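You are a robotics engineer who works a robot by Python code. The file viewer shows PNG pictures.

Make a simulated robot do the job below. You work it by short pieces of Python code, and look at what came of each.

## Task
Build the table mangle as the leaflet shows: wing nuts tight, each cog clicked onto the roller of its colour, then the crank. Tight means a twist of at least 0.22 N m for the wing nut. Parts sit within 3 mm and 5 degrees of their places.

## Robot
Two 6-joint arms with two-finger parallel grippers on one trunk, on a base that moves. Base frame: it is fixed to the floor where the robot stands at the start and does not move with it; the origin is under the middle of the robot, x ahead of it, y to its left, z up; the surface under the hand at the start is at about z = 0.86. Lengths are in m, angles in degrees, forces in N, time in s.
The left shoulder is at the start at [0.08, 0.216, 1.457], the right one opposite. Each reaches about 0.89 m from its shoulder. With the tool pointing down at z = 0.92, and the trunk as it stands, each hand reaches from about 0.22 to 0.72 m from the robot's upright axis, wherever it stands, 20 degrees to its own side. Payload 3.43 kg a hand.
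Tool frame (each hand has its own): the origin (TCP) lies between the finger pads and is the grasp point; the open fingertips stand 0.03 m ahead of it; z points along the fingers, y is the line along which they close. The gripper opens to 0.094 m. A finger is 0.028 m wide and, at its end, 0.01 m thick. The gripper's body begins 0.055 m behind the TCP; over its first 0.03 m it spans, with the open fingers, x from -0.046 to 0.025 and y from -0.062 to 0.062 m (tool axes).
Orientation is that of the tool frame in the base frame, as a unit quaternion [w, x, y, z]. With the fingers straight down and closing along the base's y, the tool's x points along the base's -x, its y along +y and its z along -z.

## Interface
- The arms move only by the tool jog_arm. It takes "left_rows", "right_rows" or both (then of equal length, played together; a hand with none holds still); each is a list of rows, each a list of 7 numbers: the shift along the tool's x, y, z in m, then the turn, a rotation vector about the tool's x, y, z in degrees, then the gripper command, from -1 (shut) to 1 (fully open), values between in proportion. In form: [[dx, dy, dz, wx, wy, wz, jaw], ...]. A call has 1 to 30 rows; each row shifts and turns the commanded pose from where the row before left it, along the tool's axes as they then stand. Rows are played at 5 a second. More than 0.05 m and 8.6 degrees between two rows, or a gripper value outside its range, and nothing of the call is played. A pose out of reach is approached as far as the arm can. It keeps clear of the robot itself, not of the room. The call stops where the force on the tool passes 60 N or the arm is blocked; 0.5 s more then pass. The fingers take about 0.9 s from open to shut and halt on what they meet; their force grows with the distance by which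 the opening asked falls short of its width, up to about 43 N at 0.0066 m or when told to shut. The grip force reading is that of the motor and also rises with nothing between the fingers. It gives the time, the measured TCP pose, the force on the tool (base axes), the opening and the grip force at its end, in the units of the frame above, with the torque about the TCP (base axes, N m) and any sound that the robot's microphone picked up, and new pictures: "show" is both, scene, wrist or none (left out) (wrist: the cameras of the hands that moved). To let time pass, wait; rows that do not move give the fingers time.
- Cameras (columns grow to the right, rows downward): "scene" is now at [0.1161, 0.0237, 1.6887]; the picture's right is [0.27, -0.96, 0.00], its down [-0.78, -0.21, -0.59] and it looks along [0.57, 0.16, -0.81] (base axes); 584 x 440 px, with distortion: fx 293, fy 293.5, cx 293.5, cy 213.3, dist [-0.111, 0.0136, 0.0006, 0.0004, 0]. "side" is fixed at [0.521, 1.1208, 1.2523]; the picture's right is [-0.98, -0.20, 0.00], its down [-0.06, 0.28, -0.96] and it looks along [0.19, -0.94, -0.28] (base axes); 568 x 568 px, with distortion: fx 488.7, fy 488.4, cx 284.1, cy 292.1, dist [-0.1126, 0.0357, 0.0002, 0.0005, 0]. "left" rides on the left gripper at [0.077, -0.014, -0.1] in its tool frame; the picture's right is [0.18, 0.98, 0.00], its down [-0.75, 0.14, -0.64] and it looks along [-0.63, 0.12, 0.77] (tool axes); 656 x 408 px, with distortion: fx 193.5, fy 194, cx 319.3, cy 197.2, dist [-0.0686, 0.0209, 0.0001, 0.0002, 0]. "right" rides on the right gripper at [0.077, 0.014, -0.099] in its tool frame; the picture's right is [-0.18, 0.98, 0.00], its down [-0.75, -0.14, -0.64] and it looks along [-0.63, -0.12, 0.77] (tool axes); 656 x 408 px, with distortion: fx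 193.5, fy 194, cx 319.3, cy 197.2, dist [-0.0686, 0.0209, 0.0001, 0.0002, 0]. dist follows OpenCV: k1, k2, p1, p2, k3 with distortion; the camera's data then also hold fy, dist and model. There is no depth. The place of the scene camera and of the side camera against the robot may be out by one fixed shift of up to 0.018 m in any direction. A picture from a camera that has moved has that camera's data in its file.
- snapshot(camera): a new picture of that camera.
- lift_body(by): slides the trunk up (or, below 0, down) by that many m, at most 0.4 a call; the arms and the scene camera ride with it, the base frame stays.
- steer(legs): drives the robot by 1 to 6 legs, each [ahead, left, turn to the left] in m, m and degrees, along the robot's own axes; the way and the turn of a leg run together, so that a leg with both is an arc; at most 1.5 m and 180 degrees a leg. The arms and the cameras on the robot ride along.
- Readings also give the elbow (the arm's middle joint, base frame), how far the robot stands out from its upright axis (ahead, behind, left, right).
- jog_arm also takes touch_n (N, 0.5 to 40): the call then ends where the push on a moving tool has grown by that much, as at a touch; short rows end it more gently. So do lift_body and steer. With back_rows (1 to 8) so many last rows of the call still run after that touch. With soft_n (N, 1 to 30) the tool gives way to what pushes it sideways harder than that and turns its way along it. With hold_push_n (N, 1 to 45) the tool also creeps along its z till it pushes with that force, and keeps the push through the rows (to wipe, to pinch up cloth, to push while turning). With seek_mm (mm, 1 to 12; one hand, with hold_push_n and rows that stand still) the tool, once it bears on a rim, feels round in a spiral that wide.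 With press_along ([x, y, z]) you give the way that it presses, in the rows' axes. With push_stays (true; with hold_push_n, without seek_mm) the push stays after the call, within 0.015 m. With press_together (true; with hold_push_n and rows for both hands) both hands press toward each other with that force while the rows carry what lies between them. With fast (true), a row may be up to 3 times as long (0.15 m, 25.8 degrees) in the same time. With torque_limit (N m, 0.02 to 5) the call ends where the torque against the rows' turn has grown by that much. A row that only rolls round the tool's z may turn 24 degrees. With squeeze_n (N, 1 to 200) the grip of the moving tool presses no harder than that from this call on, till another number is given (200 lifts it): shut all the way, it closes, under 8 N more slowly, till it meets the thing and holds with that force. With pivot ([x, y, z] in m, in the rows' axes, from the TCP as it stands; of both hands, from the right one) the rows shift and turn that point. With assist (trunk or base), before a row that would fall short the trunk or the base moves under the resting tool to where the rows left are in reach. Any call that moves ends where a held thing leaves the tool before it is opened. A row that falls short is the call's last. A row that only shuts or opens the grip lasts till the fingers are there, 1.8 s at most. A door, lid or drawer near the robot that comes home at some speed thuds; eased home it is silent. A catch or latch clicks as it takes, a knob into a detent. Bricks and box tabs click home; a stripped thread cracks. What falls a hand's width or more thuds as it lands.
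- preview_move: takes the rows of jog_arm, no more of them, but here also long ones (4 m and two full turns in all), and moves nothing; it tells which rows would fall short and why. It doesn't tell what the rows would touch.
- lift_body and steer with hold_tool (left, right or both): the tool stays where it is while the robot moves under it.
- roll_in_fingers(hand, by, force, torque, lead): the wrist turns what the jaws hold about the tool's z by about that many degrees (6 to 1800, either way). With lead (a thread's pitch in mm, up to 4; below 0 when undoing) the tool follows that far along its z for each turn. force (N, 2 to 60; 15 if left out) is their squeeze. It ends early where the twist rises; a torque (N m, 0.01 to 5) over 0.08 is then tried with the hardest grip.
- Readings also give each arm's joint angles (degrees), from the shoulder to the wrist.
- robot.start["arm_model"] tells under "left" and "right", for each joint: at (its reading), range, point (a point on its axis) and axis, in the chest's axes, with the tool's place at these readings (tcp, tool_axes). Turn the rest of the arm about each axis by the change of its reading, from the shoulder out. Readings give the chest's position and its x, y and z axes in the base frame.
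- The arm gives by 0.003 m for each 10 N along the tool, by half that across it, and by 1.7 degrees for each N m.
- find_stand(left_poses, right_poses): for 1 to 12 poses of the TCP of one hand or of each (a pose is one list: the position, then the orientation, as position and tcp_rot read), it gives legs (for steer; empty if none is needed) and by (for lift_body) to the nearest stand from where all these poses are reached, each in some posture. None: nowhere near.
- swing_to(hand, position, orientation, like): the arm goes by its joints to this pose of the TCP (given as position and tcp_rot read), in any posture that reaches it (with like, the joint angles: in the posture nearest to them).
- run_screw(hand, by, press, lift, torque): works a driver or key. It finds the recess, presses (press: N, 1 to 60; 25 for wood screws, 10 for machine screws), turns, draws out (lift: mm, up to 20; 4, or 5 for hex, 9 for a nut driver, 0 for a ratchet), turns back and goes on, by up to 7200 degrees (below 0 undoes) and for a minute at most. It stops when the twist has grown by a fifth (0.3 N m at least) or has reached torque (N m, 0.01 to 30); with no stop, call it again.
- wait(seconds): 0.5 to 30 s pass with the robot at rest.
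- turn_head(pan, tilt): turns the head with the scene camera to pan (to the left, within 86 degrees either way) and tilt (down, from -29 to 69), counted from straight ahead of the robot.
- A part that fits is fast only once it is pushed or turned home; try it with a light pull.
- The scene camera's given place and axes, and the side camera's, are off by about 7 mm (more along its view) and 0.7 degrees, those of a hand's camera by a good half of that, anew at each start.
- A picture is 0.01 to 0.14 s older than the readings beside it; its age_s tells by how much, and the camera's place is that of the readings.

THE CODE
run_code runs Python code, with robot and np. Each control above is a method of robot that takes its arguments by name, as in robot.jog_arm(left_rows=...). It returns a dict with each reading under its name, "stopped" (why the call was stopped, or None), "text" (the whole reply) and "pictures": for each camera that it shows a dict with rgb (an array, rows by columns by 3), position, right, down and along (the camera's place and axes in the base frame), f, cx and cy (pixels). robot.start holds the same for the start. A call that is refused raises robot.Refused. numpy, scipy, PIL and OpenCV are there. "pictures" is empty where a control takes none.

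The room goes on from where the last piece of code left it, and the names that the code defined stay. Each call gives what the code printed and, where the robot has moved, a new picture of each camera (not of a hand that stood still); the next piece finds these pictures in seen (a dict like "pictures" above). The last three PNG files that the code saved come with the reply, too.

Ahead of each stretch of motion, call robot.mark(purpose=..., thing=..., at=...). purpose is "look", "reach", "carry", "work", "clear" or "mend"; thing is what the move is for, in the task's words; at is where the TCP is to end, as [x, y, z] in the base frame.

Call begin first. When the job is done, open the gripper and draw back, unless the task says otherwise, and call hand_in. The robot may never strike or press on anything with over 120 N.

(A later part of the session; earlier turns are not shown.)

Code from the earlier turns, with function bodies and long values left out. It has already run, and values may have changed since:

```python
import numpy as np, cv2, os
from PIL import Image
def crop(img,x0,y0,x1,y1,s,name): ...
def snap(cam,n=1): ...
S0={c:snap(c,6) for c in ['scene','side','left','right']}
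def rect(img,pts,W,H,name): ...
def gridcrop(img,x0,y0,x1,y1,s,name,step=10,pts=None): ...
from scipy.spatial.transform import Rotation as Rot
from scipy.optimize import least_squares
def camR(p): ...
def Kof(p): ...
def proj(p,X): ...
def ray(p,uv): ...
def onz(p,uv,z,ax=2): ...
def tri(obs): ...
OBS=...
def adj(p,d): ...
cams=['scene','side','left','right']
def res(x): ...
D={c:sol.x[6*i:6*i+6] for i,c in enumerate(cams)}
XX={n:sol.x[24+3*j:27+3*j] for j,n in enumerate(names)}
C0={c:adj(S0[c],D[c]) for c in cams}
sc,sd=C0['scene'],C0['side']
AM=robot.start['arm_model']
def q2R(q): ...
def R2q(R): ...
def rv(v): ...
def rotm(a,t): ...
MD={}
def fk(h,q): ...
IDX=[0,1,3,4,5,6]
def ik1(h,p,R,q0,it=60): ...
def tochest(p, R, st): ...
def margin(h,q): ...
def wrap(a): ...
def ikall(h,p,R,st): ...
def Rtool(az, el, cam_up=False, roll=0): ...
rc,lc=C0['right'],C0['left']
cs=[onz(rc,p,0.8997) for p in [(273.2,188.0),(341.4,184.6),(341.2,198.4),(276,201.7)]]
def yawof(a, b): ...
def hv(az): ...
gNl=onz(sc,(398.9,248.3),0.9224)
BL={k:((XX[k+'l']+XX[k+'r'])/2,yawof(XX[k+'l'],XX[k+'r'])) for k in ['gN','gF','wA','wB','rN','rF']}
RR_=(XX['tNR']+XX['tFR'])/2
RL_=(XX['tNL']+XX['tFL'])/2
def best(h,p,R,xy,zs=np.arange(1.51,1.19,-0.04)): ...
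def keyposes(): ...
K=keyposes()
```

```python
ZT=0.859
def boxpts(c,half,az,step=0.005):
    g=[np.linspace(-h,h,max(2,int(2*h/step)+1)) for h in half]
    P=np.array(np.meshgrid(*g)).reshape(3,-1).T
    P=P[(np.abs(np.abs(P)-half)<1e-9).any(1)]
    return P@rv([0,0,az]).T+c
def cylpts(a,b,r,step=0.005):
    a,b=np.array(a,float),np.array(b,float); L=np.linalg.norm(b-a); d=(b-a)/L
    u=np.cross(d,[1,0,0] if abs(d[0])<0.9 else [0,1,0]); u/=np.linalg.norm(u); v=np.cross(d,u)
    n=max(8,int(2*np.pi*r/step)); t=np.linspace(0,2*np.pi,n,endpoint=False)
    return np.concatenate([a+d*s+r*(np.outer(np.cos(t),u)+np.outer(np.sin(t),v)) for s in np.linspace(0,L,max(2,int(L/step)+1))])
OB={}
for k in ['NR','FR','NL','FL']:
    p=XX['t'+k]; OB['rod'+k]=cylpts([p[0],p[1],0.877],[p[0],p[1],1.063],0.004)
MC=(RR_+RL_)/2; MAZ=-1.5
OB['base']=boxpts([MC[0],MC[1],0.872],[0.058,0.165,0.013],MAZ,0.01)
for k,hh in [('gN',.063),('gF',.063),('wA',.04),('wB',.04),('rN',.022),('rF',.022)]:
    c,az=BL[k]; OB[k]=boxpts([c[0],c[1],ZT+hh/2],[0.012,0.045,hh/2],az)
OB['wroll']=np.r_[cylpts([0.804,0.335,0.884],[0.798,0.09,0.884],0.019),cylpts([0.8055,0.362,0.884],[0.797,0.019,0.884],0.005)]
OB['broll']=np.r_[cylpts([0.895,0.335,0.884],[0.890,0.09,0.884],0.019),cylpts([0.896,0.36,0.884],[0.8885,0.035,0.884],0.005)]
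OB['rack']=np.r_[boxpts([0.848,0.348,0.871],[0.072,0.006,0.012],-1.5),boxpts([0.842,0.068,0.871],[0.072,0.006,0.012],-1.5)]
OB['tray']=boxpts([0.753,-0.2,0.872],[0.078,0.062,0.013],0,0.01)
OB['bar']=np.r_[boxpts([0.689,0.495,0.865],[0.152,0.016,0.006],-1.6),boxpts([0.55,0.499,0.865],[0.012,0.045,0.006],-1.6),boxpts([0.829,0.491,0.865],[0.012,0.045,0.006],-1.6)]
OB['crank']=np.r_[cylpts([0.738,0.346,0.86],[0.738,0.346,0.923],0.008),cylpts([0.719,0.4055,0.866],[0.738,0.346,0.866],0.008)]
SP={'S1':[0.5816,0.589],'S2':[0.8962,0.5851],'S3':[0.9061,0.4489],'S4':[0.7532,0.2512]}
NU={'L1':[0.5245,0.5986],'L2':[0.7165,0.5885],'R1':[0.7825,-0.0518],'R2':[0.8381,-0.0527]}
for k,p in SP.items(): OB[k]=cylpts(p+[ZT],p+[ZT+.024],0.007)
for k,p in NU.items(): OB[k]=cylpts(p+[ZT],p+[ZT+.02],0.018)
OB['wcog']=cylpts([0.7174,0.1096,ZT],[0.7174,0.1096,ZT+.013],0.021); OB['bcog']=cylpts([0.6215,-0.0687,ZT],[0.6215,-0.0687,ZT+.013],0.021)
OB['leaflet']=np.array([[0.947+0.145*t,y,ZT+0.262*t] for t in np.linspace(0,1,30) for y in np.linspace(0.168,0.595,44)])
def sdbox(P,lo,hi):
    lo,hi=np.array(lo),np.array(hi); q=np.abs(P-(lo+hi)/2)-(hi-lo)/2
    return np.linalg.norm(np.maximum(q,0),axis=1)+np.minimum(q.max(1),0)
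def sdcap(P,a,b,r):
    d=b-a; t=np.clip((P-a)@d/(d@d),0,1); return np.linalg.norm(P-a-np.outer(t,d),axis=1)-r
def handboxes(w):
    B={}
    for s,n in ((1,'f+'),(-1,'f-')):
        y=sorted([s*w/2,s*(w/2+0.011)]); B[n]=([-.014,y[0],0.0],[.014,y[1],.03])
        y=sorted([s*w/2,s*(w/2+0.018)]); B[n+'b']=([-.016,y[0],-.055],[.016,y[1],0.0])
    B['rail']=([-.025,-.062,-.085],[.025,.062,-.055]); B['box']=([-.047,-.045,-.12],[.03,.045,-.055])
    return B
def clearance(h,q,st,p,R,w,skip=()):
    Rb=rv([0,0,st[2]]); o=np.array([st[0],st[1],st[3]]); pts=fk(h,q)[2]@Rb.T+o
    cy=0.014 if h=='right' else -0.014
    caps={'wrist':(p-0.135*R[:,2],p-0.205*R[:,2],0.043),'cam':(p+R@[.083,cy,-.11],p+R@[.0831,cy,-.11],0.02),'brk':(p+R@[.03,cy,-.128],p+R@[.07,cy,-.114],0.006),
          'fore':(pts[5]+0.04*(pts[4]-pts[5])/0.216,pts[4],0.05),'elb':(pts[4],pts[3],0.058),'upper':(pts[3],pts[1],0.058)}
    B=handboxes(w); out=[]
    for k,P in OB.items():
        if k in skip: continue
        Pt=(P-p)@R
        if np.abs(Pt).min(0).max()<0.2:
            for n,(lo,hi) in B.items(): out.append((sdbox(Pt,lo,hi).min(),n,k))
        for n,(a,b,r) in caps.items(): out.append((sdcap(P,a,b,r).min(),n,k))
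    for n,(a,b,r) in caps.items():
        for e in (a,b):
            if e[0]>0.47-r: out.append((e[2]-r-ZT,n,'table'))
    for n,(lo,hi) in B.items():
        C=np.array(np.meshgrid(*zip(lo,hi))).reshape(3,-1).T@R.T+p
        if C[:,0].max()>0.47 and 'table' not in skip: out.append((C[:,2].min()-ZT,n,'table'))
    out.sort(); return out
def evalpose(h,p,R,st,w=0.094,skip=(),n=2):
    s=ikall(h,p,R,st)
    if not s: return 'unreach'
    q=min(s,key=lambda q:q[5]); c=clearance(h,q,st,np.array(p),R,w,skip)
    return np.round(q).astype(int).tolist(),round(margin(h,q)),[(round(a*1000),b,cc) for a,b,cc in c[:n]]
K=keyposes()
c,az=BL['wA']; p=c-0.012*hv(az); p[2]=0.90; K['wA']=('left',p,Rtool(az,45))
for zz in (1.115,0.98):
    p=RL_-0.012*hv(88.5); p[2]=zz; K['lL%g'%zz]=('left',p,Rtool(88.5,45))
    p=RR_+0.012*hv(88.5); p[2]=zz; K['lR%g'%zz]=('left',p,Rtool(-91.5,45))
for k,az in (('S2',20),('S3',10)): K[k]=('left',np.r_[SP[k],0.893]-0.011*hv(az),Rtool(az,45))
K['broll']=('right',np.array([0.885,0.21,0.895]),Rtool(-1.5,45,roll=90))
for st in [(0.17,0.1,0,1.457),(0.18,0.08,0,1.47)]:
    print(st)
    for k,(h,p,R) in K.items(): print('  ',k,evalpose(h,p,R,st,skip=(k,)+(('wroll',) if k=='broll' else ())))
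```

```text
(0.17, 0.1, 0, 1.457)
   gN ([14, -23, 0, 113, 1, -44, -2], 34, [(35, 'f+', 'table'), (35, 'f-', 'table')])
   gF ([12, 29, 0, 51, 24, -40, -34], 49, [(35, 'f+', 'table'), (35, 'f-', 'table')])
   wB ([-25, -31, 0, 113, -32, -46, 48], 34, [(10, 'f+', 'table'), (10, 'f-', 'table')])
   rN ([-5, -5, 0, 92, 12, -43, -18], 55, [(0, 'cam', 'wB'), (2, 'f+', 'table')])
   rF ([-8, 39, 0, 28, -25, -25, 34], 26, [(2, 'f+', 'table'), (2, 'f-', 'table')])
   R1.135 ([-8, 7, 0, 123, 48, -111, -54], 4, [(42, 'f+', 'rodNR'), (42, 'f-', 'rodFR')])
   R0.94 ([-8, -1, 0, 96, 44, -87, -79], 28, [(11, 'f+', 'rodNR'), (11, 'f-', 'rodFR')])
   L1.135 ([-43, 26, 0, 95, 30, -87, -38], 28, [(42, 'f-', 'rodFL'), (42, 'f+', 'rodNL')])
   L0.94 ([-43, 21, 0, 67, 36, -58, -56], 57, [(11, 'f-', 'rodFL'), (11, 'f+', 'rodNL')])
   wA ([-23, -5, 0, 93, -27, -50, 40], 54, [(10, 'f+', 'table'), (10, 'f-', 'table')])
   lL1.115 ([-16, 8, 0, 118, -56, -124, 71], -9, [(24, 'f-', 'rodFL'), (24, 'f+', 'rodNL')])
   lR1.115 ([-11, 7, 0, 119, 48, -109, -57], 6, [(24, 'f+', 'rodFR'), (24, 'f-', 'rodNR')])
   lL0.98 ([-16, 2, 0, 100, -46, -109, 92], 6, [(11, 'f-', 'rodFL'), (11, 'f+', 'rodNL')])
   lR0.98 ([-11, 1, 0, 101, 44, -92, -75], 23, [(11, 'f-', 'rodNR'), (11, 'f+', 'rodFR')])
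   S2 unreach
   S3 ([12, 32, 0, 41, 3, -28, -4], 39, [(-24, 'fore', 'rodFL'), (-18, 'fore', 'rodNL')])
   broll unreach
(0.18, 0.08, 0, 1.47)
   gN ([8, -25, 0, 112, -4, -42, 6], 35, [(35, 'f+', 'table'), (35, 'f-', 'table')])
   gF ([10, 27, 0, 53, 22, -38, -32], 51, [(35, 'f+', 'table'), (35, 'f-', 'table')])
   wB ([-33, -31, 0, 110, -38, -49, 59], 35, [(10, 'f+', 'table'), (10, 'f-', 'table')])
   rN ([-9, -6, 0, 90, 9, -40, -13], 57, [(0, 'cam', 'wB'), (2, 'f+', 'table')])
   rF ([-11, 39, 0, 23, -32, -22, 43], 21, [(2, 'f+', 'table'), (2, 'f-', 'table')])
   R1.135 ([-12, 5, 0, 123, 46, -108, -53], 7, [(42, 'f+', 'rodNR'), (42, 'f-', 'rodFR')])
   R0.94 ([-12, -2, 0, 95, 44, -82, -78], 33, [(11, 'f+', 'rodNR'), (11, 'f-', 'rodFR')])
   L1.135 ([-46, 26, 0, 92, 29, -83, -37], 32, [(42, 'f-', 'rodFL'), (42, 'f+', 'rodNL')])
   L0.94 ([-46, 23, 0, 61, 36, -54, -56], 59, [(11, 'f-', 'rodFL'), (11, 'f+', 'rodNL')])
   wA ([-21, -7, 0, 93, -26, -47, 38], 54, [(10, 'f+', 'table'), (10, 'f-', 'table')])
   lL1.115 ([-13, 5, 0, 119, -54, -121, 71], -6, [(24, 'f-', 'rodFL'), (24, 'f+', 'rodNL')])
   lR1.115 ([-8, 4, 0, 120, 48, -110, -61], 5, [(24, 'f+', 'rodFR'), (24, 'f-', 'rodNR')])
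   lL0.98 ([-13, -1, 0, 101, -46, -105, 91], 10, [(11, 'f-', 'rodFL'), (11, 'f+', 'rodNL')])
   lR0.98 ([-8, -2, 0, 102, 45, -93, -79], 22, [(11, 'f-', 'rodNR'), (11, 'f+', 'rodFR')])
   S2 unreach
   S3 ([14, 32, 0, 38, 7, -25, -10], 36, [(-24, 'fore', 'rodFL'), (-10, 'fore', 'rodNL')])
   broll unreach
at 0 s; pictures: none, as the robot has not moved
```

```python
from scipy.spatial.transform import Slerp
LOG=[]; PICS={}
ST={'r':robot.start}
MOUNT={}
for h,s in (('left',-1),('right',1)):
    M=np.array([[-0.1839*s,0.98295,0],[-0.7542,-0.1411*s,-0.6414],[-0.6305,-0.118*s,0.7672]]).T
    u,_,vt=np.linalg.svd(M); MOUNT[h]=(np.array([0.077,0.014*s,-0.0995]),u@vt)
def toolfromcam(h,p):
    t,M=MOUNT[h]; R=camR(p)@M.T; return np.array(p['position'])-R@t,R
def stand():
    r=ST['r']; c=r['chest position']; return (c[0],c[1],r['robot x, y, heading'][2],c[2])
def reading(h): r=ST['r']; return np.array(r[h+'_position']),q2R(r[h+'_tcp_rot'])
def pose(h):
    return toolfromcam(h,robot.snapshot(camera=h)['pictures'][h])
JAW={'left':1.0,'right':1.0}
def w2j(w): return float(np.clip(w/0.094*2-1,-1,1))
def ang(R1,R2): return np.degrees(Rot.from_matrix(R1.T@R2).magnitude())
def path(p0,R0,j0,wps,v=0.16,om=38,blend=0.6):
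    # wps: dicts/tuples (p,R,jaw,speed); returns poses each 0.2 s
    T=[0];Ps=[np.array(p0,float)];Rs=[R0];Js=[j0]
    for w in wps:
        w=list(w)+[None]*4
        p=Ps[-1] if w[0] is None else np.array(w[0],float); R=Rs[-1] if w[1] is None else w[1]; j=Js[-1] if w[2] is None else w[2]; vv=w[3] or v
        T.append(T[-1]+max(np.linalg.norm(p-Ps[-1])/vv,ang(Rs[-1],R)/om,abs(j-Js[-1])*0.45,0.02)); Ps.append(p);Rs.append(R);Js.append(j)
    T=np.array(T); n=max(1,int(np.ceil((T[-1]+blend)/0.2-1e-6))); sc_=(n*0.2-blend)/T[-1]; T=T*sc_
    sl=Slerp(T,Rot.from_matrix(Rs)); Ps=np.array(Ps); out=[]
    for i in range(1,n+1):
        ts=np.clip(i*0.2-np.linspace(0,blend,25),0,T[-1])
        out.append((np.array([np.interp(ts,T,Ps[:,k]).mean() for k in range(3)]),sl(ts).mean().as_matrix(),float(np.interp(min(i*0.2,T[-1]),T,Js))))
    return out
def torows(p0,R0,ps):
    rows=[];p,R=p0,R0
    for pp,RR,j in ps:
        rows.append([float(x) for x in np.r_[R.T@(pp-p),np.degrees(Rot.from_matrix(R.T@RR).as_rotvec()),np.clip(j,-1,1)]]); p,R=pp,RR
    return rows
HELD={'left':None,'right':None}  # points of a held part, tool frame
def check(h,ps,skip=(),st=None,q0=None,w=None,verbose=True):
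    st=st or stand(); q=np.array(ST['r'][h+'_joint angles'] if q0 is None else q0,float); worst={}; mm=999; emax=0; dq=0
    for i,(p,R,j) in enumerate(ps):
        q2,e=ik1(h,*tochest(p,R,st),q); dq=max(dq,np.abs(q2-q).max()); q=q2; emax=max(emax,e); mm=min(mm,margin(h,q))
        for d,a,b in clearance(h,q,st,p,R,w if w is not None else (j+1)/2*0.094,skip)[:8]:
            if d<worst.get(b,(9,))[0]: worst[b]=(d,a,i)
        if HELD[h] is not None:
            from scipy.spatial import cKDTree
            tr=cKDTree(HELD[h]@R.T+p)
            for k,P in OB.items():
                if k in skip: continue
                d=tr.query(P,distance_upper_bound=0.05)[0].min()
                if d<worst.get(k,(9,))[0]: worst[k]=(d,'held',i)
    ww=sorted([(round(v[0]*1000),v[1],k,v[2]) for k,v in worst.items()])[:5]
    if verbose: print(h,'rows',len(ps),'ikerr %.4f'%emax,'margin %.0f'%mm,'maxdq %.0f'%dq,'q',np.round(q).astype(int).tolist(),ww)
    return q
def note(r):
    ST['r']=r; LOG.append({k:v for k,v in r.items() if k!='pictures'}); return r
def brief(r,hs):
    for h in hs:
        print(h,'p',r[h+'_position'],'F',r[h+'_contact_force'],'T',r[h+'_torque'],'w',r[h+'_grip_width'],'gf',r[h+'_finger_force'],'q',r[h+'_joint angles'])
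    ex={k:v for k,v in r.items() if k not in robot.start and k!='pictures'}
    print('t',r['time'],'stopped',r['stopped'],'chest',r['chest position'],ex)
def plan(h,wps,**k):
    p0,R0=pose(h); return p0,R0,path(p0,R0,JAW[h],wps,**k)
def run(plans,**kw):
    rows={h:torows(*pl) for h,pl in plans.items()}; n=max(len(x) for x in rows.values())
    for h in rows: rows[h]+= [[0,0,0,0,0,0,rows[h][-1][6]]]*(n-len(rows[h]))
    for i in range(0,n,30):
        r=note(robot.jog_arm(**{h+'_rows':rows[h][i:i+30] for h in rows},**kw))
        for h in rows: JAW[h]=rows[h][min(i+30,n)-1][6]
        if r['stopped']: break
    brief(r,rows.keys())
    for h,pl in plans.items():
        p,R=pose(h); print('  ',h,'cam-pose',p,'err mm',(p-pl[2][-1][0])*1000,'rot err',np.degrees(Rot.from_matrix(R@pl[2][-1][1].T).as_rotvec()))
    return r
for h in ('left','right'): print(pose(h),reading(h))
c,az=BL['gN']; Rg=Rtool(az,45); pg=np.r_[c[:2],ZT+0.048]-0.012*hv(az); pre=pg-0.075*Rg[:,2]
pl=plan('right',[(pre,Rg)]); check('right',pl[2]); print(pre)
print(robot.preview_move(right_rows=torows(*pl))['text'])
```

```text
(array([0.5017, 0.4048, 1.0014]), array([[-1.    ,  0.0007,  0.0002],
       [ 0.0007,  1.    ,  0.0004],
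       [-0.0002,  0.0004, -1.    ]])) (array([0.5025, 0.4036, 0.9993]), array([[-1.,  0.,  0.],
       [ 0.,  1.,  0.],
       [ 0.,  0., -1.]]))
(array([ 0.4591, -0.0423,  1.0006]), array([[-1.    ,  0.0007, -0.0002],
       [ 0.0007,  1.    ,  0.0003],
       [ 0.0002,  0.0003, -1.    ]])) (array([ 0.4586, -0.0424,  0.9994]), array([[-1.   , -0.002, -0.002],
       [-0.002,  1.   , -0.   ],
       [ 0.002,  0.   , -1.   ]]))
right rows 10 ikerr 0.0000 margin 2 maxdq 9 q [-11, -5, 0, 104, -19, -58, 28] [(33, 'f+', 'wB', 7), (34, 'f+', 'gN', 9), (70, 'f+', 'table', 9), (107, 'box', 'rodNR', 0)]
[ 0.5409 -0.1837  0.96  ]
every row is in reach
at 0 s; pictures: scene, side
```

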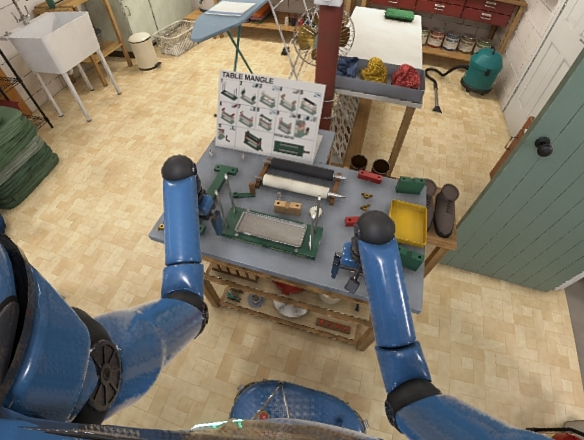

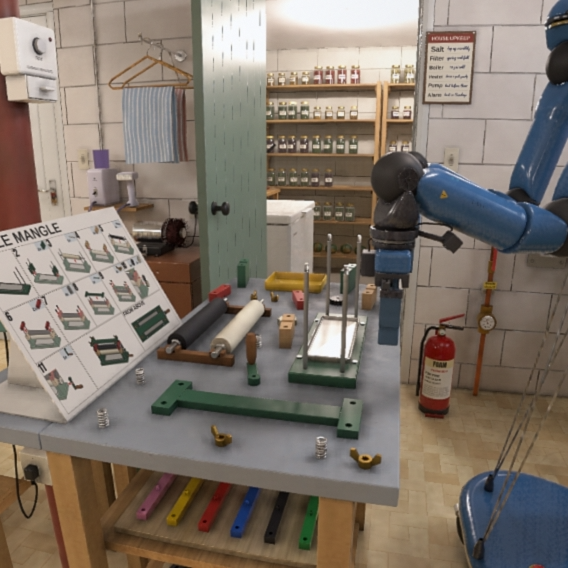

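```python
robot.mark(purpose='reach',thing='green bearing block',at=pre.tolist())
r=run({'right':pl})
PICS['gN_pre']=snap('right',4); PICS['sc1']=snap('scene',4); PICS['sd1']=snap('side',4)
print(r['text'])
gridcrop(PICS['gN_pre']['rgb'],220,100,430,260,6,'a.png')
```

```text
right p [0.5406, -0.1839, 0.9581] F [-0.2, -0.9, -0.4] T [-0.01, 0.04, -0.02] w 0.0941 gf 0.1 q [-10.9, -5.0, 0.0, 103.7, -18.9, -57.5, 27.3]
t 2.5 stopped None chest [0.0002, 0.0009, 1.4569] {"right joints allow a turn about the tool's z of": [140.0, -200.0]}
   right cam-pose [ 0.5425 -0.1827  0.9593] err mm [ 1.5872  1.049  -0.78  ] rot err [ 0.1364 -0.0763  0.2907]
time: 2.5
left_position: [0.5027, 0.4037, 0.9989]
left_tcp_rot: [0.0, 0.0, 1.0, 0.0]
left_contact_force: [0.4, -0.6, -0.1]
left_torque: [0.0, 0.01, 0.0]
left_grip_width: 0.0942
left_finger_force: 0.1
left_joint angles: [24.1, 18.8, 0.0, 92.2, 0.0, -111.0, -24.1]
left_elbow: [0.2195, 0.275, 1.1255]
right_position: [0.5406, -0.1839, 0.9581]
right_tcp_rot: [0.381, 0.098, 0.919, -0.038]
right_contact_force: [-0.2, -0.9, -0.4]
right_torque: [-0.01, 0.04, -0.02]
right_grip_width: 0.0941
right_finger_force: 0.1
right_joint angles: [-10.9, -5.0, 0.0, 103.7, -18.9, -57.5, 27.3]
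right_elbow: [0.0851, -0.2144, 1.0922]
right joints allow a turn about the tool's z of: [140.0, -200.0]
trunk travel left (down, up): [-0.788, 0.052]
robot x, y, heading: [0.0, -0.0013, 0.1]
stands out: [0.583, 0.332, 0.466, 0.304]
chest position: [0.0002, 0.0009, 1.4569]
chest axes: [[1.0, 0.0, -0.0002], [0.0, 1.0, -0.0001], [0.0002, 0.0001, 1.0]]
head pan, tilt: [15.4, 53.7]
at 2 s; pictures: scene, right, side, a.png
```

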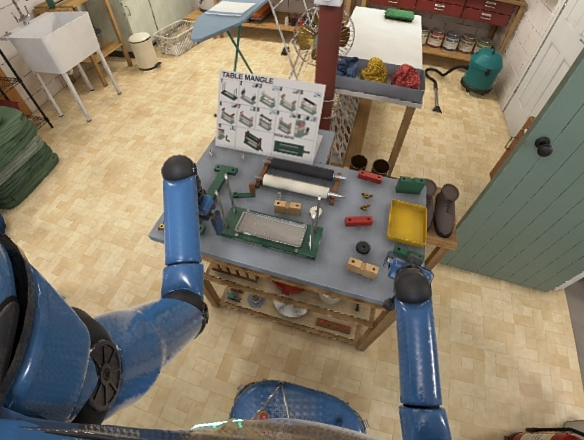

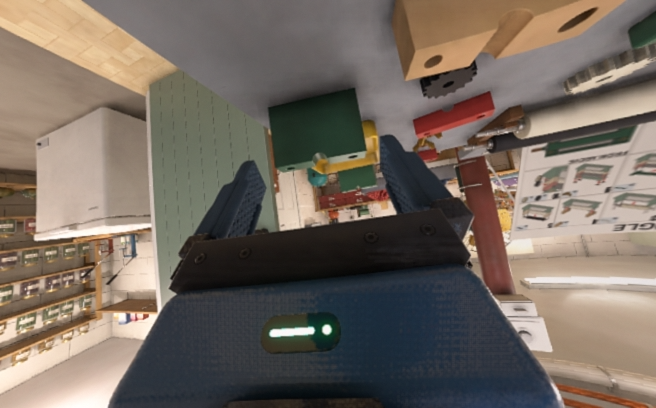

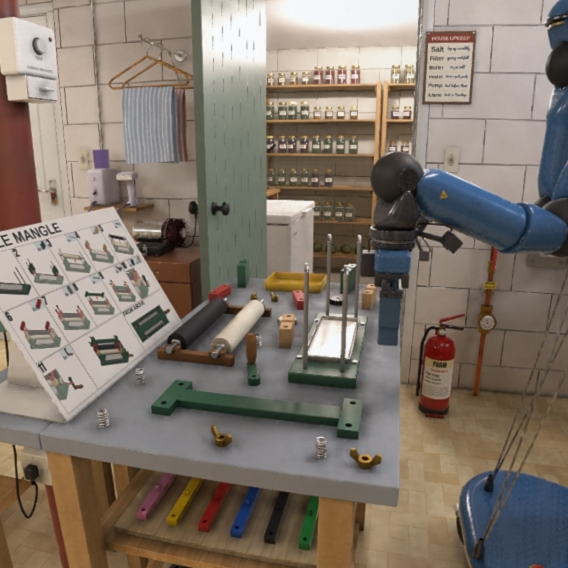

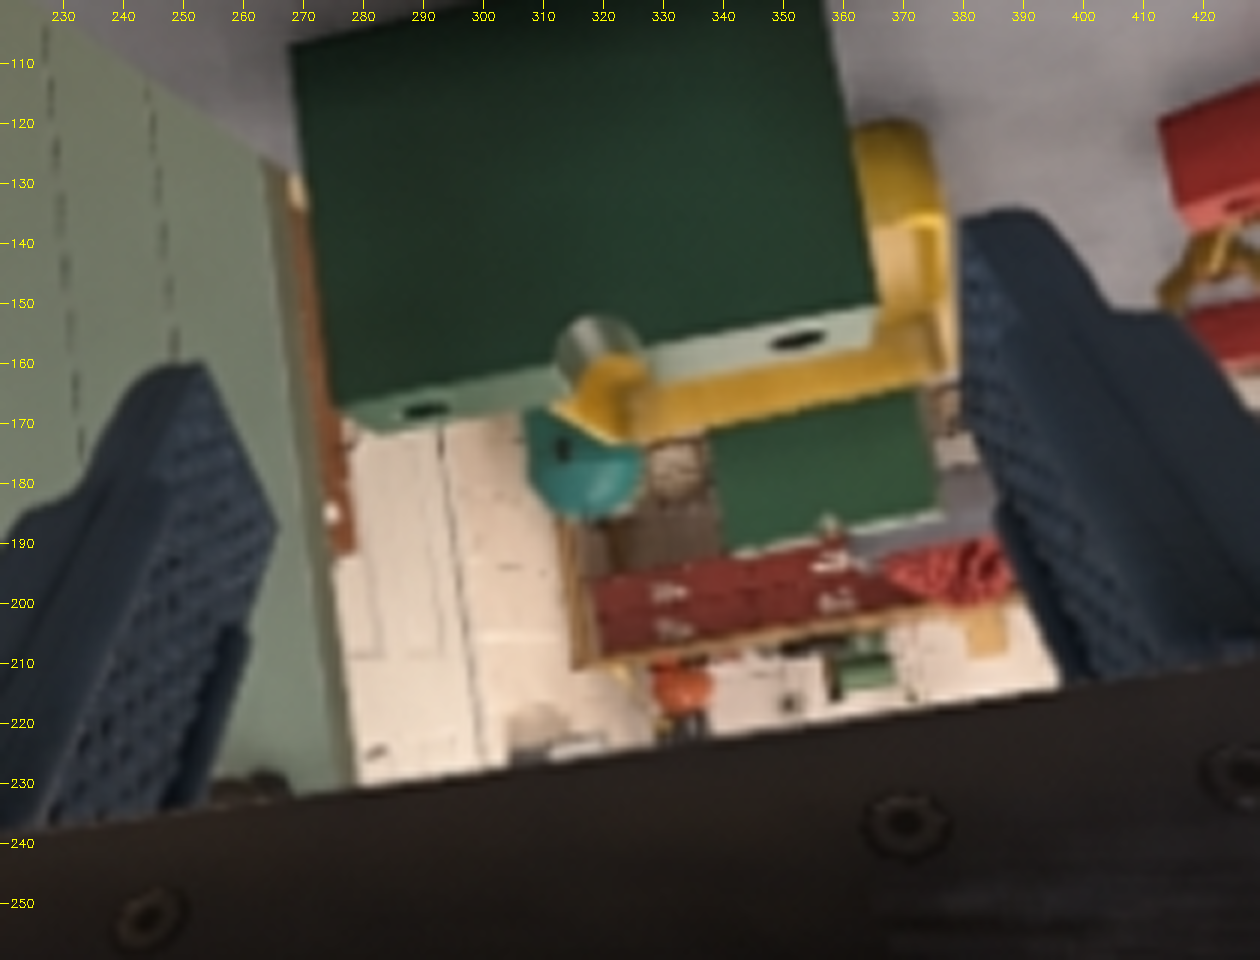

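```python
print(pose('left')[0], pose('right')[0])
for h in ('left','right'):
    q=ST['r'][h+'_joint angles']; p,R,_,_=fk(h,q); print(h,'fk',p+[0.0002,0.0009,1.4569],R2q(R),'cam',R2q(pose(h)[1]))
print(PICS['sc1']['position'],PICS['sc1']['along'])
gridcrop(PICS['gN_pre']['rgb'],255,75,385,185,10,'a.png')
gridcrop(PICS['gN_pre']['rgb'],380,0,656,170,5,'b.png')
gridcrop(PICS['sc1']['rgb'],330,200,440,290,10,'c.png')
```

```text
[0.5019 0.4049 1.001 ] [ 0.5425 -0.1827  0.9593]
left fk [0.5014 0.4049 1.0003] [9.998691991467867e-05, 8.726647550207133e-05, 0.9999999899421782, 5.002820758309069e-05] cam [3.999568641065989e-05, 0.00034534482757185255, 0.9999999276990102, 0.00015407553180269738]
right fk [ 0.5407 -0.1831  0.9594] [0.380544376144374, 0.09817668504414395, 0.9187396338632721, -0.03827272484959636] cam [0.3810478485113272, 0.09777297678873287, 0.918537425053258, -0.03914052798939761]
[0.1161 0.0237 1.6887] [ 0.5704  0.1567 -0.8063]
at 2 s; pictures: a.png, b.png, c.png
```

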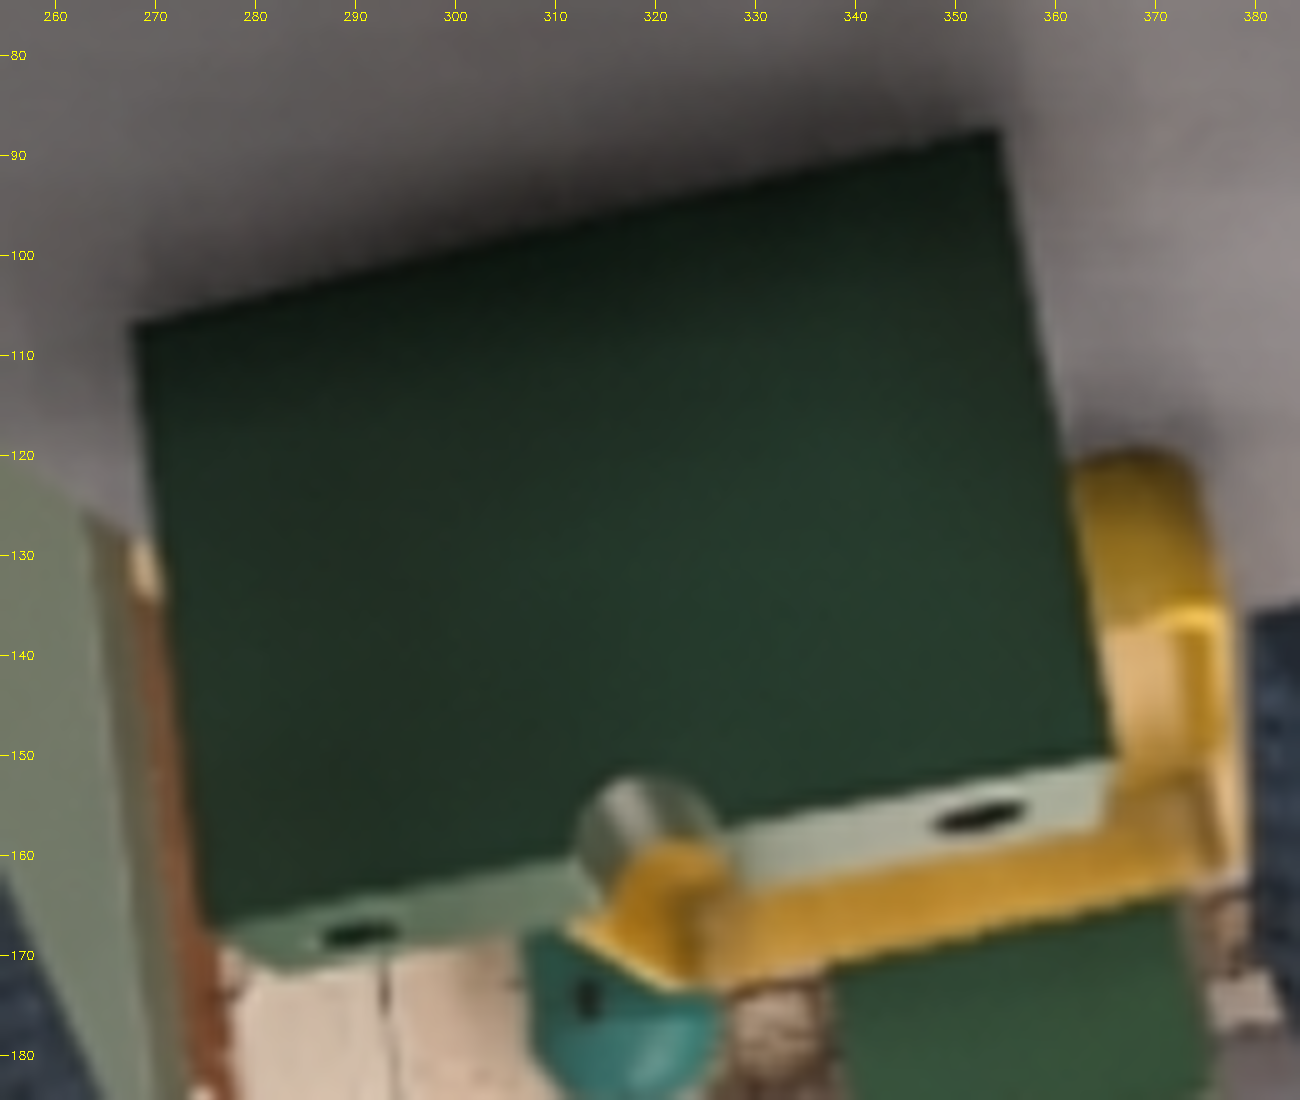

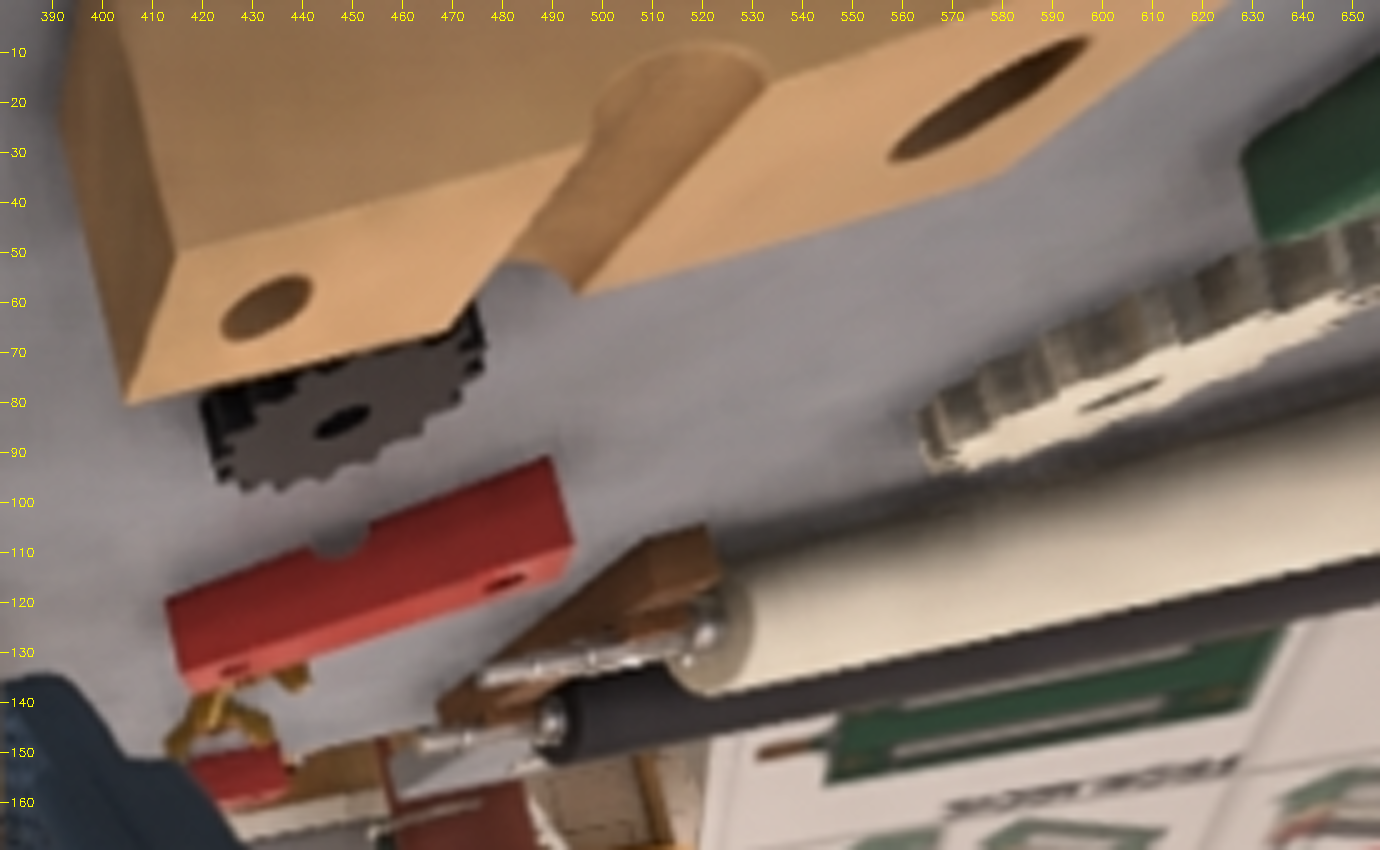

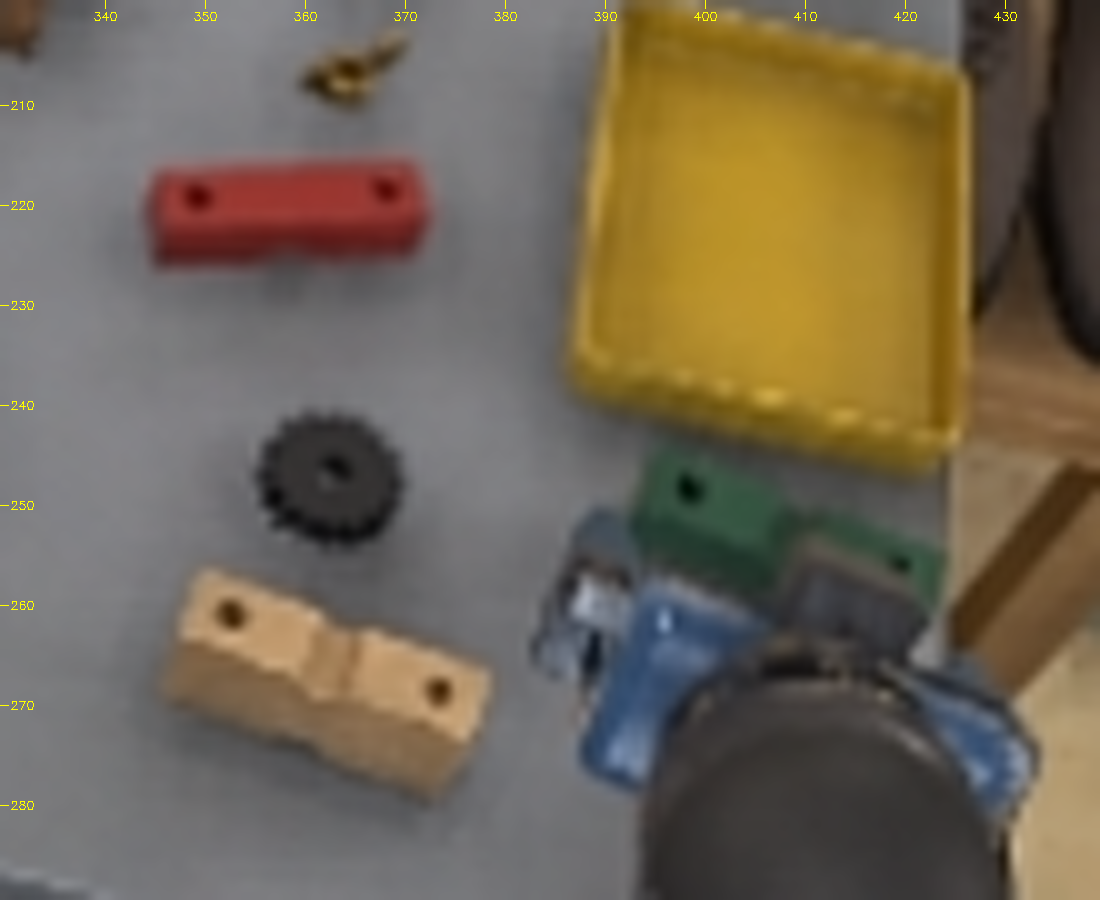

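```python
from scipy.ndimage import map_coordinates
def toolcam(h,p,d):  # camera in the tool frame, with mount correction d
    q=dict(p); t,M=MOUNT[h]; q['position']=t; q['right'],q['down'],q['along']=M.T; return adj(q,d)
FT={'right':[((.014,.047,.03),(379.3,135.8)),((-.014,.047,.03),(379.7,169.5)),((.014,-.047,.03),(253.2,160.2)),((-.014,-.047,.03),(265.5,187.3))]}
for d in (np.zeros(6),D['right']):
    tc=toolcam('right',S0['right'],d); print([ (proj(tc,a)[0]-b).round(1).tolist() for a,b in FT['right']])
def edgepts(p,P3,n=None,rng=3.0,minc=6):
    # P3: dense 3D polyline; returns subpixel edge points along the normals
    img=p['rgb'].astype(float); uv=proj(p,P3); t=np.gradient(uv,axis=0); t/=np.linalg.norm(t,axis=1)[:,None]+1e-12; nn=np.c_[-t[:,1],t[:,0]]
    s=np.arange(-rng-1.5,rng+1.51,0.25); out=[]
    for i in range(len(uv)):
        pr=0
        for o in (-0.7,0,0.7):
            xy=uv[i]+o*t[i]+np.outer(s,nn[i]); pr=pr+np.array([map_coordinates(img[:,:,c],[xy[:,1],xy[:,0]],order=1,mode='nearest') for c in range(3)])/3
        g=np.linalg.norm(pr[:,4:]-pr[:,:-4],axis=0); ss=s[2:-2]
        k=np.argmax(g*(np.abs(ss)<=rng))
        if g[k]<minc or k<4 or k>len(g)-5: continue
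        gg=np.maximum(g[k-4:k+5]-0.4*g[k],0); e=(gg*ss[k-4:k+5]).sum()/gg.sum()
        out.append((i,uv[i]+e*nn[i],nn[i]))
    return out
def seg(a,b,n=12,m=0.1): return np.array(a,float)+np.outer(np.linspace(m,1-m,n),np.array(b,float)-np.array(a,float))
def circ(c,r,u=(1,0,0),v=(0,1,0),n=20,a0=0,a1=360):
    t=np.radians(np.linspace(a0,a1,n,endpoint=(a1-a0)<360)); return np.array(c,float)+r*(np.outer(np.cos(t),u)+np.outer(np.sin(t),v))
def fitmodel(views,x0,prior=None,rngs=(4,2,1.5,1.2),show=True):
    # views: list of (pic, f(x)->list of polylines)
    x=np.array(x0,float)
    for rg in rngs:
        E=[[edgepts(p,P,rng=rg) for P in f(x)] for p,f in views]
        def rs(x):
            r=[]
            for (p,f),Ev in zip(views,E):
                for P,e in zip(f(x),Ev):
                    if e:
                        uv=proj(p,P[[a for a,_,_ in e]]); r.append(((uv-np.array([b for _,b,_ in e]))*np.array([c for _,_,c in e])).sum(1))
            r=np.concatenate(r)/0.3
            return np.r_[r,(x-x0)/prior] if prior is not None else r
        s=least_squares(rs,x,loss='soft_l1',x_scale=np.minimum(prior,1) if prior is not None else 1.0); x=s.x
    n=sum(len(e) for Ev in E for e in Ev); cov=np.linalg.pinv(s.jac.T@s.jac)
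    if show: print('fit',x,'n',n,'med res px %.2f'%(np.median(np.abs(s.fun[:n]))*0.3),'sd',np.sqrt(np.diag(cov)))
    return x
def overlay(p,polys,box,s,name):
    x0,y0,x1,y1=box; c=cv2.resize(p['rgb'][y0:y1,x0:x1],None,fx=s,fy=s,interpolation=cv2.INTER_CUBIC).copy()
    for P in polys:
        for u in proj(p,P):
            if np.all(np.abs(u)<5000): cv2.circle(c,(int(round((u[0]-x0+.5)*s-.5)),int(round((u[1]-y0+.5)*s-.5))),1,(255,0,255),-1)
    for x in range((x0//10+1)*10,x1,10): X=int((x-x0+.5)*s); cv2.line(c,(X,0),(X,8),(255,255,0),1); cv2.putText(c,str(x),(X-12,20),0,0.4,(255,255,0),1)
    for y in range((y0//10+1)*10,y1,10): Y=int((y-y0+.5)*s); cv2.line(c,(0,Y),(8,Y),(255,255,0),1); cv2.putText(c,str(y),(10,Y+4),0,0.4,(255,255,0),1)
    Image.fromarray(c).save(name)
# general bundle adjustment: VIEWS[name]=(pic, camera, {landmark:uv})
VIEWS={c:(S0[c],c,dict(OBS[c])) for c in cams}
def cp(x0,y0,s,X,Y): return (x0+X/s-.5,y0+Y/s-.5)
VIEWS['scene'][2].update(gNl=cp(330,200,10,689,488),rNr=cp(330,200,10,386,190),bcog=cp(330,200,10,336,467),wBl=cp(330,200,10,232,614),wBr=cp(330,200,10,440,690))
VIEWS['right'][2].update(wBc1=(273.2,188.0),wBc4=(276,201.7),wBc3=(341.2,198.4))
VIEWS['r1']=(PICS['gN_pre'],'right',dict(gNr=cp(255,75,10,360,935),gNl=cp(255,75,10,979,818),wBr=cp(380,0,5,267,308),wBl=cp(380,0,5,985,101),bcog=cp(380,0,5,342,421),wcog=cp(380,0,5,1121,395),rNl=cp(380,0,5,504,582),rNr=cp(380,0,5,233,670),wBc1=cp(380,0,5,176,253),wBc4=cp(380,0,5,126,405),wBc3=cp(380,0,5,1003,174)))
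def BA(views,pn=0.0005,rn=0.05,dist=(),fing=True,verbose=True):
    nm=sorted({n for v in views.values() for n in v[2]}); nm=[n for n in nm if sum(n in v[2] for v in views.values())>1]
    for n in nm:
        if n not in XX: XX[n]=tri([(adj(v[0],D[v[1]]),v[2][n]) for v in views.values() if n in v[2]])[0]
    vk=list(views); nv=len(vk)
    def rs(x):
        r=[]; X=x[24+6*nv:].reshape(-1,3)
        for i,c in enumerate(cams):
            d=x[6*i:6*i+6]; sp,sr=(0.012,0.6) if i<2 else (0.003,0.35); r+=[d[:3]/sp,d[3:]/np.radians(sr)]
            if fing and c in FT:
                tc=toolcam(c,S0[c],d); r.append((proj(tc,[a for a,b in FT[c]])-[b for a,b in FT[c]]).ravel()/0.7)
        for j,k in enumerate(vk):
            p,c,ob=views[k]; i=cams.index(c); e=x[24+6*j:30+6*j]; q=adj(adj(p,e),x[6*i:6*i+6]); r+=[e[:3]/pn,e[3:]/np.radians(rn)]
            ns=[n for n in ob if n in nm]; w=np.array([1/0.9 if n[0] in 'tb' and n[1] in 'FN' else 1/0.35 for n in ns])
            r.append(((proj(q,X[[nm.index(n) for n in ns]])-[ob[n] for n in ns])*w[:,None]).ravel())
        for a,b,L in dist: r.append([(np.linalg.norm(X[nm.index(a)]-X[nm.index(b)])-L)/0.0001])
        return np.concatenate(r)
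    x0=np.r_[np.concatenate([D[c] for c in cams]),np.zeros(6*nv),np.concatenate([XX[n] for n in nm])]
    s=least_squares(rs,x0,loss='soft_l1',x_scale=0.01,max_nfev=60); x=s.x
    for i,c in enumerate(cams): D[c]=x[6*i:6*i+6]; print(c,D[c][:3]*1000,np.degrees(D[c][3:]))
    for j,n in enumerate(nm): XX[n]=x[24+6*nv+3*j:27+6*nv+3*j]
    print('cost',s.cost)
    for j,k in enumerate(vk):
        p,c,ob=views[k]; e=x[24+6*j:30+6*j]; q=adj(adj(p,e),D[c]); bad={n:(proj(q,XX[n])[0]-ob[n]).round(1).tolist() for n in ob if n in nm and np.linalg.norm(proj(q,XX[n])[0]-ob[n])>0.7}
        if verbose: print(k,(e[:3]*1000).round(2),np.degrees(e[3:]).round(2),bad)
BA(VIEWS)
for a in ['gN','wB','wA','rN','gF','rF']: print(a,XX[a+'l'],XX[a+'r'],np.linalg.norm(XX[a+'l']-XX[a+'r']))
tc=toolcam('right',S0['right'],D['right']); print([ (proj(tc,a)[0]-b).round(1).tolist() for a,b in FT['right']])
```

```text
[[2.2, 4.4], [1.4, 3.7], [2.7, 1.6], [3.0, 3.0]]
[[1.9, -1.3], [1.4, -1.4], [1.8, -2.1], [2.5, -0.2]]
scene [-0.2337  0.8584  8.9182] [-0.1195  0.0851  0.1272]
side [-4.7393 13.4272 -8.4205] [-0.0097  0.39    0.0365]
left [ 1.0067 -0.6086 -3.618 ] [-0.0399  0.1519 -0.1555]
right [0.6531 1.5555 0.1357] [-0.3729  0.2555  0.7242]
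cost 20.84061966331738
scene [-0.    0.    0.01] [-0.  0.  0.] {'tNL': [-0.2, 0.8], 'tNR': [-0.3, -0.7]}
side [-0.01  0.02 -0.01] [-0.  0.  0.] {'tNR': [0.8, 0.8]}
left [ 0.03 -0.02 -0.06] [-0.  0. -0.] {}
right [-0.16  1.77  0.2 ] [-0.02 -0.02  0.01] {}
r1 [ 0.03 -0.26 -0.84] [0.01 0.02 0.  ] {}
gN [ 0.6111 -0.1655  0.9248] [ 0.5982 -0.2276  0.9253] 0.0633700432140512
wB [ 0.5471 -0.0403  0.9017] [ 0.5381 -0.1034  0.9021] 0.0637762701431881
wA [0.6989 0.2379 0.9016] [0.7058 0.1732 0.9015] 0.06499296771479594
rN [ 0.7083 -0.0086  0.8836] [ 0.727  -0.0698  0.8845] 0.06396903642118228
gF [ 0.9055 -0.1676  0.9254] [ 0.9156 -0.2311  0.9245] 0.0643658271615816
rF [ 0.9369 -0.0208  0.884 ] [ 0.9299 -0.0855  0.8841] 0.06513815859523428
[[-0.2, 0.1], [-0.6, -0.3], [0.4, -1.0], [1.2, 0.6]]
at 2 s; pictures: none, as the robot has not moved
```

```python
BA(VIEWS,pn=0.001,dist=[(a+'l',a+'r',0.064) for a in ['gN','wB','wA','rN']])
def blockpolys(c,R,L,T,H,parts='blrtfh',rh=0.0045):
    # c: middle of the top face; R: x across the block (away from the hand), y along it, z up
    P=[]
    if 'b' in parts: P+=[seg((-T/2,-L/2,-H),(-T/2,-.01,-H),8),seg((-T/2,.01,-H),(-T/2,L/2,-H),8)]
    if 'l' in parts: P+=[seg((-T/2,L/2,-H),(-T/2,L/2,0),12)]
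    if 'r' in parts: P+=[seg((-T/2,-L/2,-H),(-T/2,-L/2,0),12)]
    if 't' in parts: P+=[seg((-T/2,-L/2,0),(-T/2,-.009,0),8),seg((-T/2,.009,0),(-T/2,L/2,0),8)]
    if 'f' in parts: P+=[seg((T/2,-L/2,0),(T/2,-.009,0),8),seg((T/2,.009,0),(T/2,L/2,0),8)]
    if 'h' in parts: P+=[circ((0,.032,0),rh,n=12),circ((0,-.032,0),rh,n=12)]
    return [p@R.T+c for p in P]
p=adj(PICS['gN_pre'],D['right'])
f=lambda x: blockpolys(x[:3],rv([0,0,x[3]])@rv([x[7],x[8],0]),x[4],x[5],x[6],rh=x[9])
x0=np.r_[(XX['gNl']+XX['gNr'])/2,-12,0.089,0.023,0.063,0,0,0.0045]
x=fitmodel([(p,f)],x0,np.array([.003,.003,.003,3,.003,.003,.003,.3,.3,.001]),rngs=(3,1.5,1.2,1.2))
overlay(p,f(x),(255,75,385,185),10,'a.png')
pt,Rt=pose('right'); print('block in tool',Rt.T@(x[:3]-pt))
```

```text
scene [-1.0641 -0.8566  9.7172] [-0.2164  0.1471  0.1269]
side [-5.0964 13.8159 -7.2057] [-0.0178  0.3832  0.0037]
left [ 1.0435 -0.2162 -2.644 ] [ 0.0004  0.1461 -0.1404]
right [0.7525 1.6497 0.8589] [-0.2568  0.2376  0.7361]
cost 18.43707695372532
scene [-0.01 -0.01  0.05] [-0.  0.  0.] {'tNL': [-0.2, 0.8]}
side [-0.03  0.06 -0.04] [-0.  0.  0.] {'tNR': [0.7, 0.8]}
left [ 0.11 -0.02 -0.23] [ 0.  0. -0.] {}
right [-0.08  2.39  0.5 ] [-0.01 -0.01  0.  ] {}
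r1 [-0.23 -0.4  -1.29] [0.   0.01 0.  ] {}
fit [  0.6075  -0.1975   0.9245 -11.049    0.0891   0.0244   0.0641  -0.1587  -0.0882   0.0044] n 96 med res px 0.09 sd [0.0011 0.0003 0.0003 0.38   0.0006 0.0007 0.0005 0.1429 0.288  0.0002]
block in tool [-0.0225 -0.0009  0.0717]
at 2 s; pictures: a.png
```

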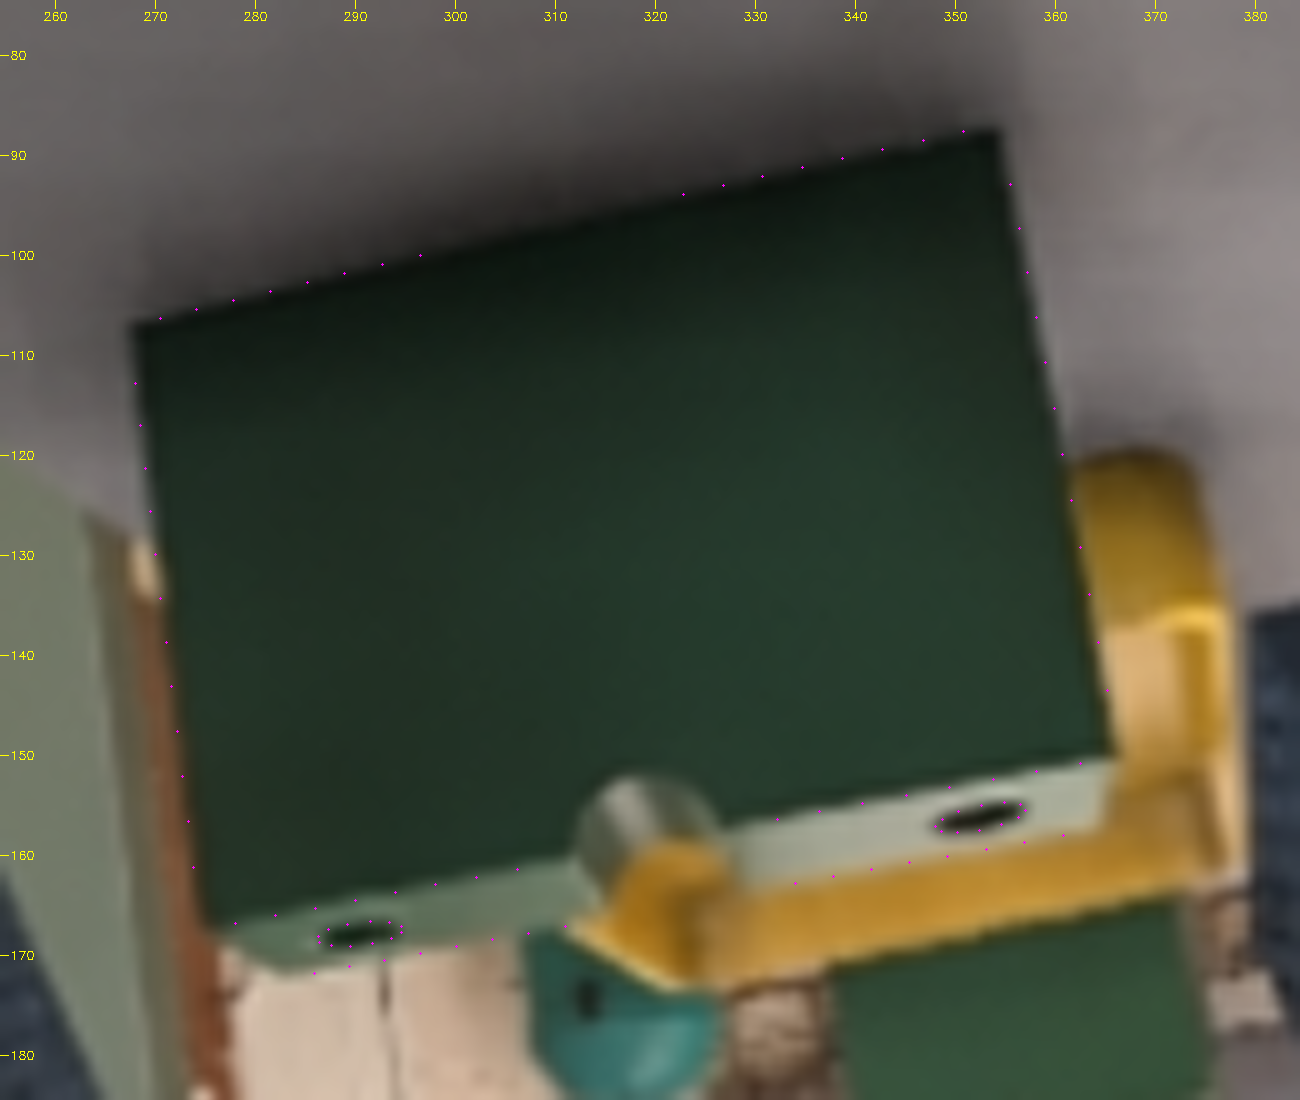

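```python
ZT=0.8604
az=-11.3; Rg=Rtool(az,45); c=np.array([0.6070,-0.1974,0.9245]); pg=np.r_[c[:2],ZT+0.048]-0.012*hv(az)
pl=plan('right',[(pg-0.052*Rg[:,2],Rg),(pg,Rg)],v=0.06,blend=0.4); check('right',pl[2],skip=('gN',))
robot.mark(purpose='reach',thing='green bearing block',at=pg.tolist())
r=run({'right':pl})
PICS['gN_in']=snap('right',4)
p=adj(PICS['gN_in'],D['right'])
overlay(p,f(x),(220,90,420,250),6,'a.png')
print(reading('right')[0]-pose('right')[0])
```

```text
right rows 9 ikerr 0.0000 margin 44 maxdq 3 q [-7, 4, 0, 85, -18, -47, 26] [(17, 'f+', 'table', 8), (31, 'rail', 'wB', 8), (40, 'f+', 'tray', 8), (58, 'f+', 'bcog', 4)]
right p [0.5926, -0.1947, 0.9214] F [-5.5, 0.2, 22.0] T [-0.35, -0.2, -0.1] w 0.0942 gf 0.3 q [-7.8, 3.0, 0.0, 87.2, -19.7, -47.4, 27.0]
t 4.8 stopped None chest [-0.0024, 0.0018, 1.4557] {"right joints allow a turn about the tool's z of": [140.0, -200.0]}
   right cam-pose [ 0.593  -0.1947  0.9212] err mm [-2.2201  0.3233 12.8285] rot err [-0.9569 -1.3366 -0.3853]
[-0.0004  0.      0.0002]
at 5 s; pictures: scene, right, side, a.png
```

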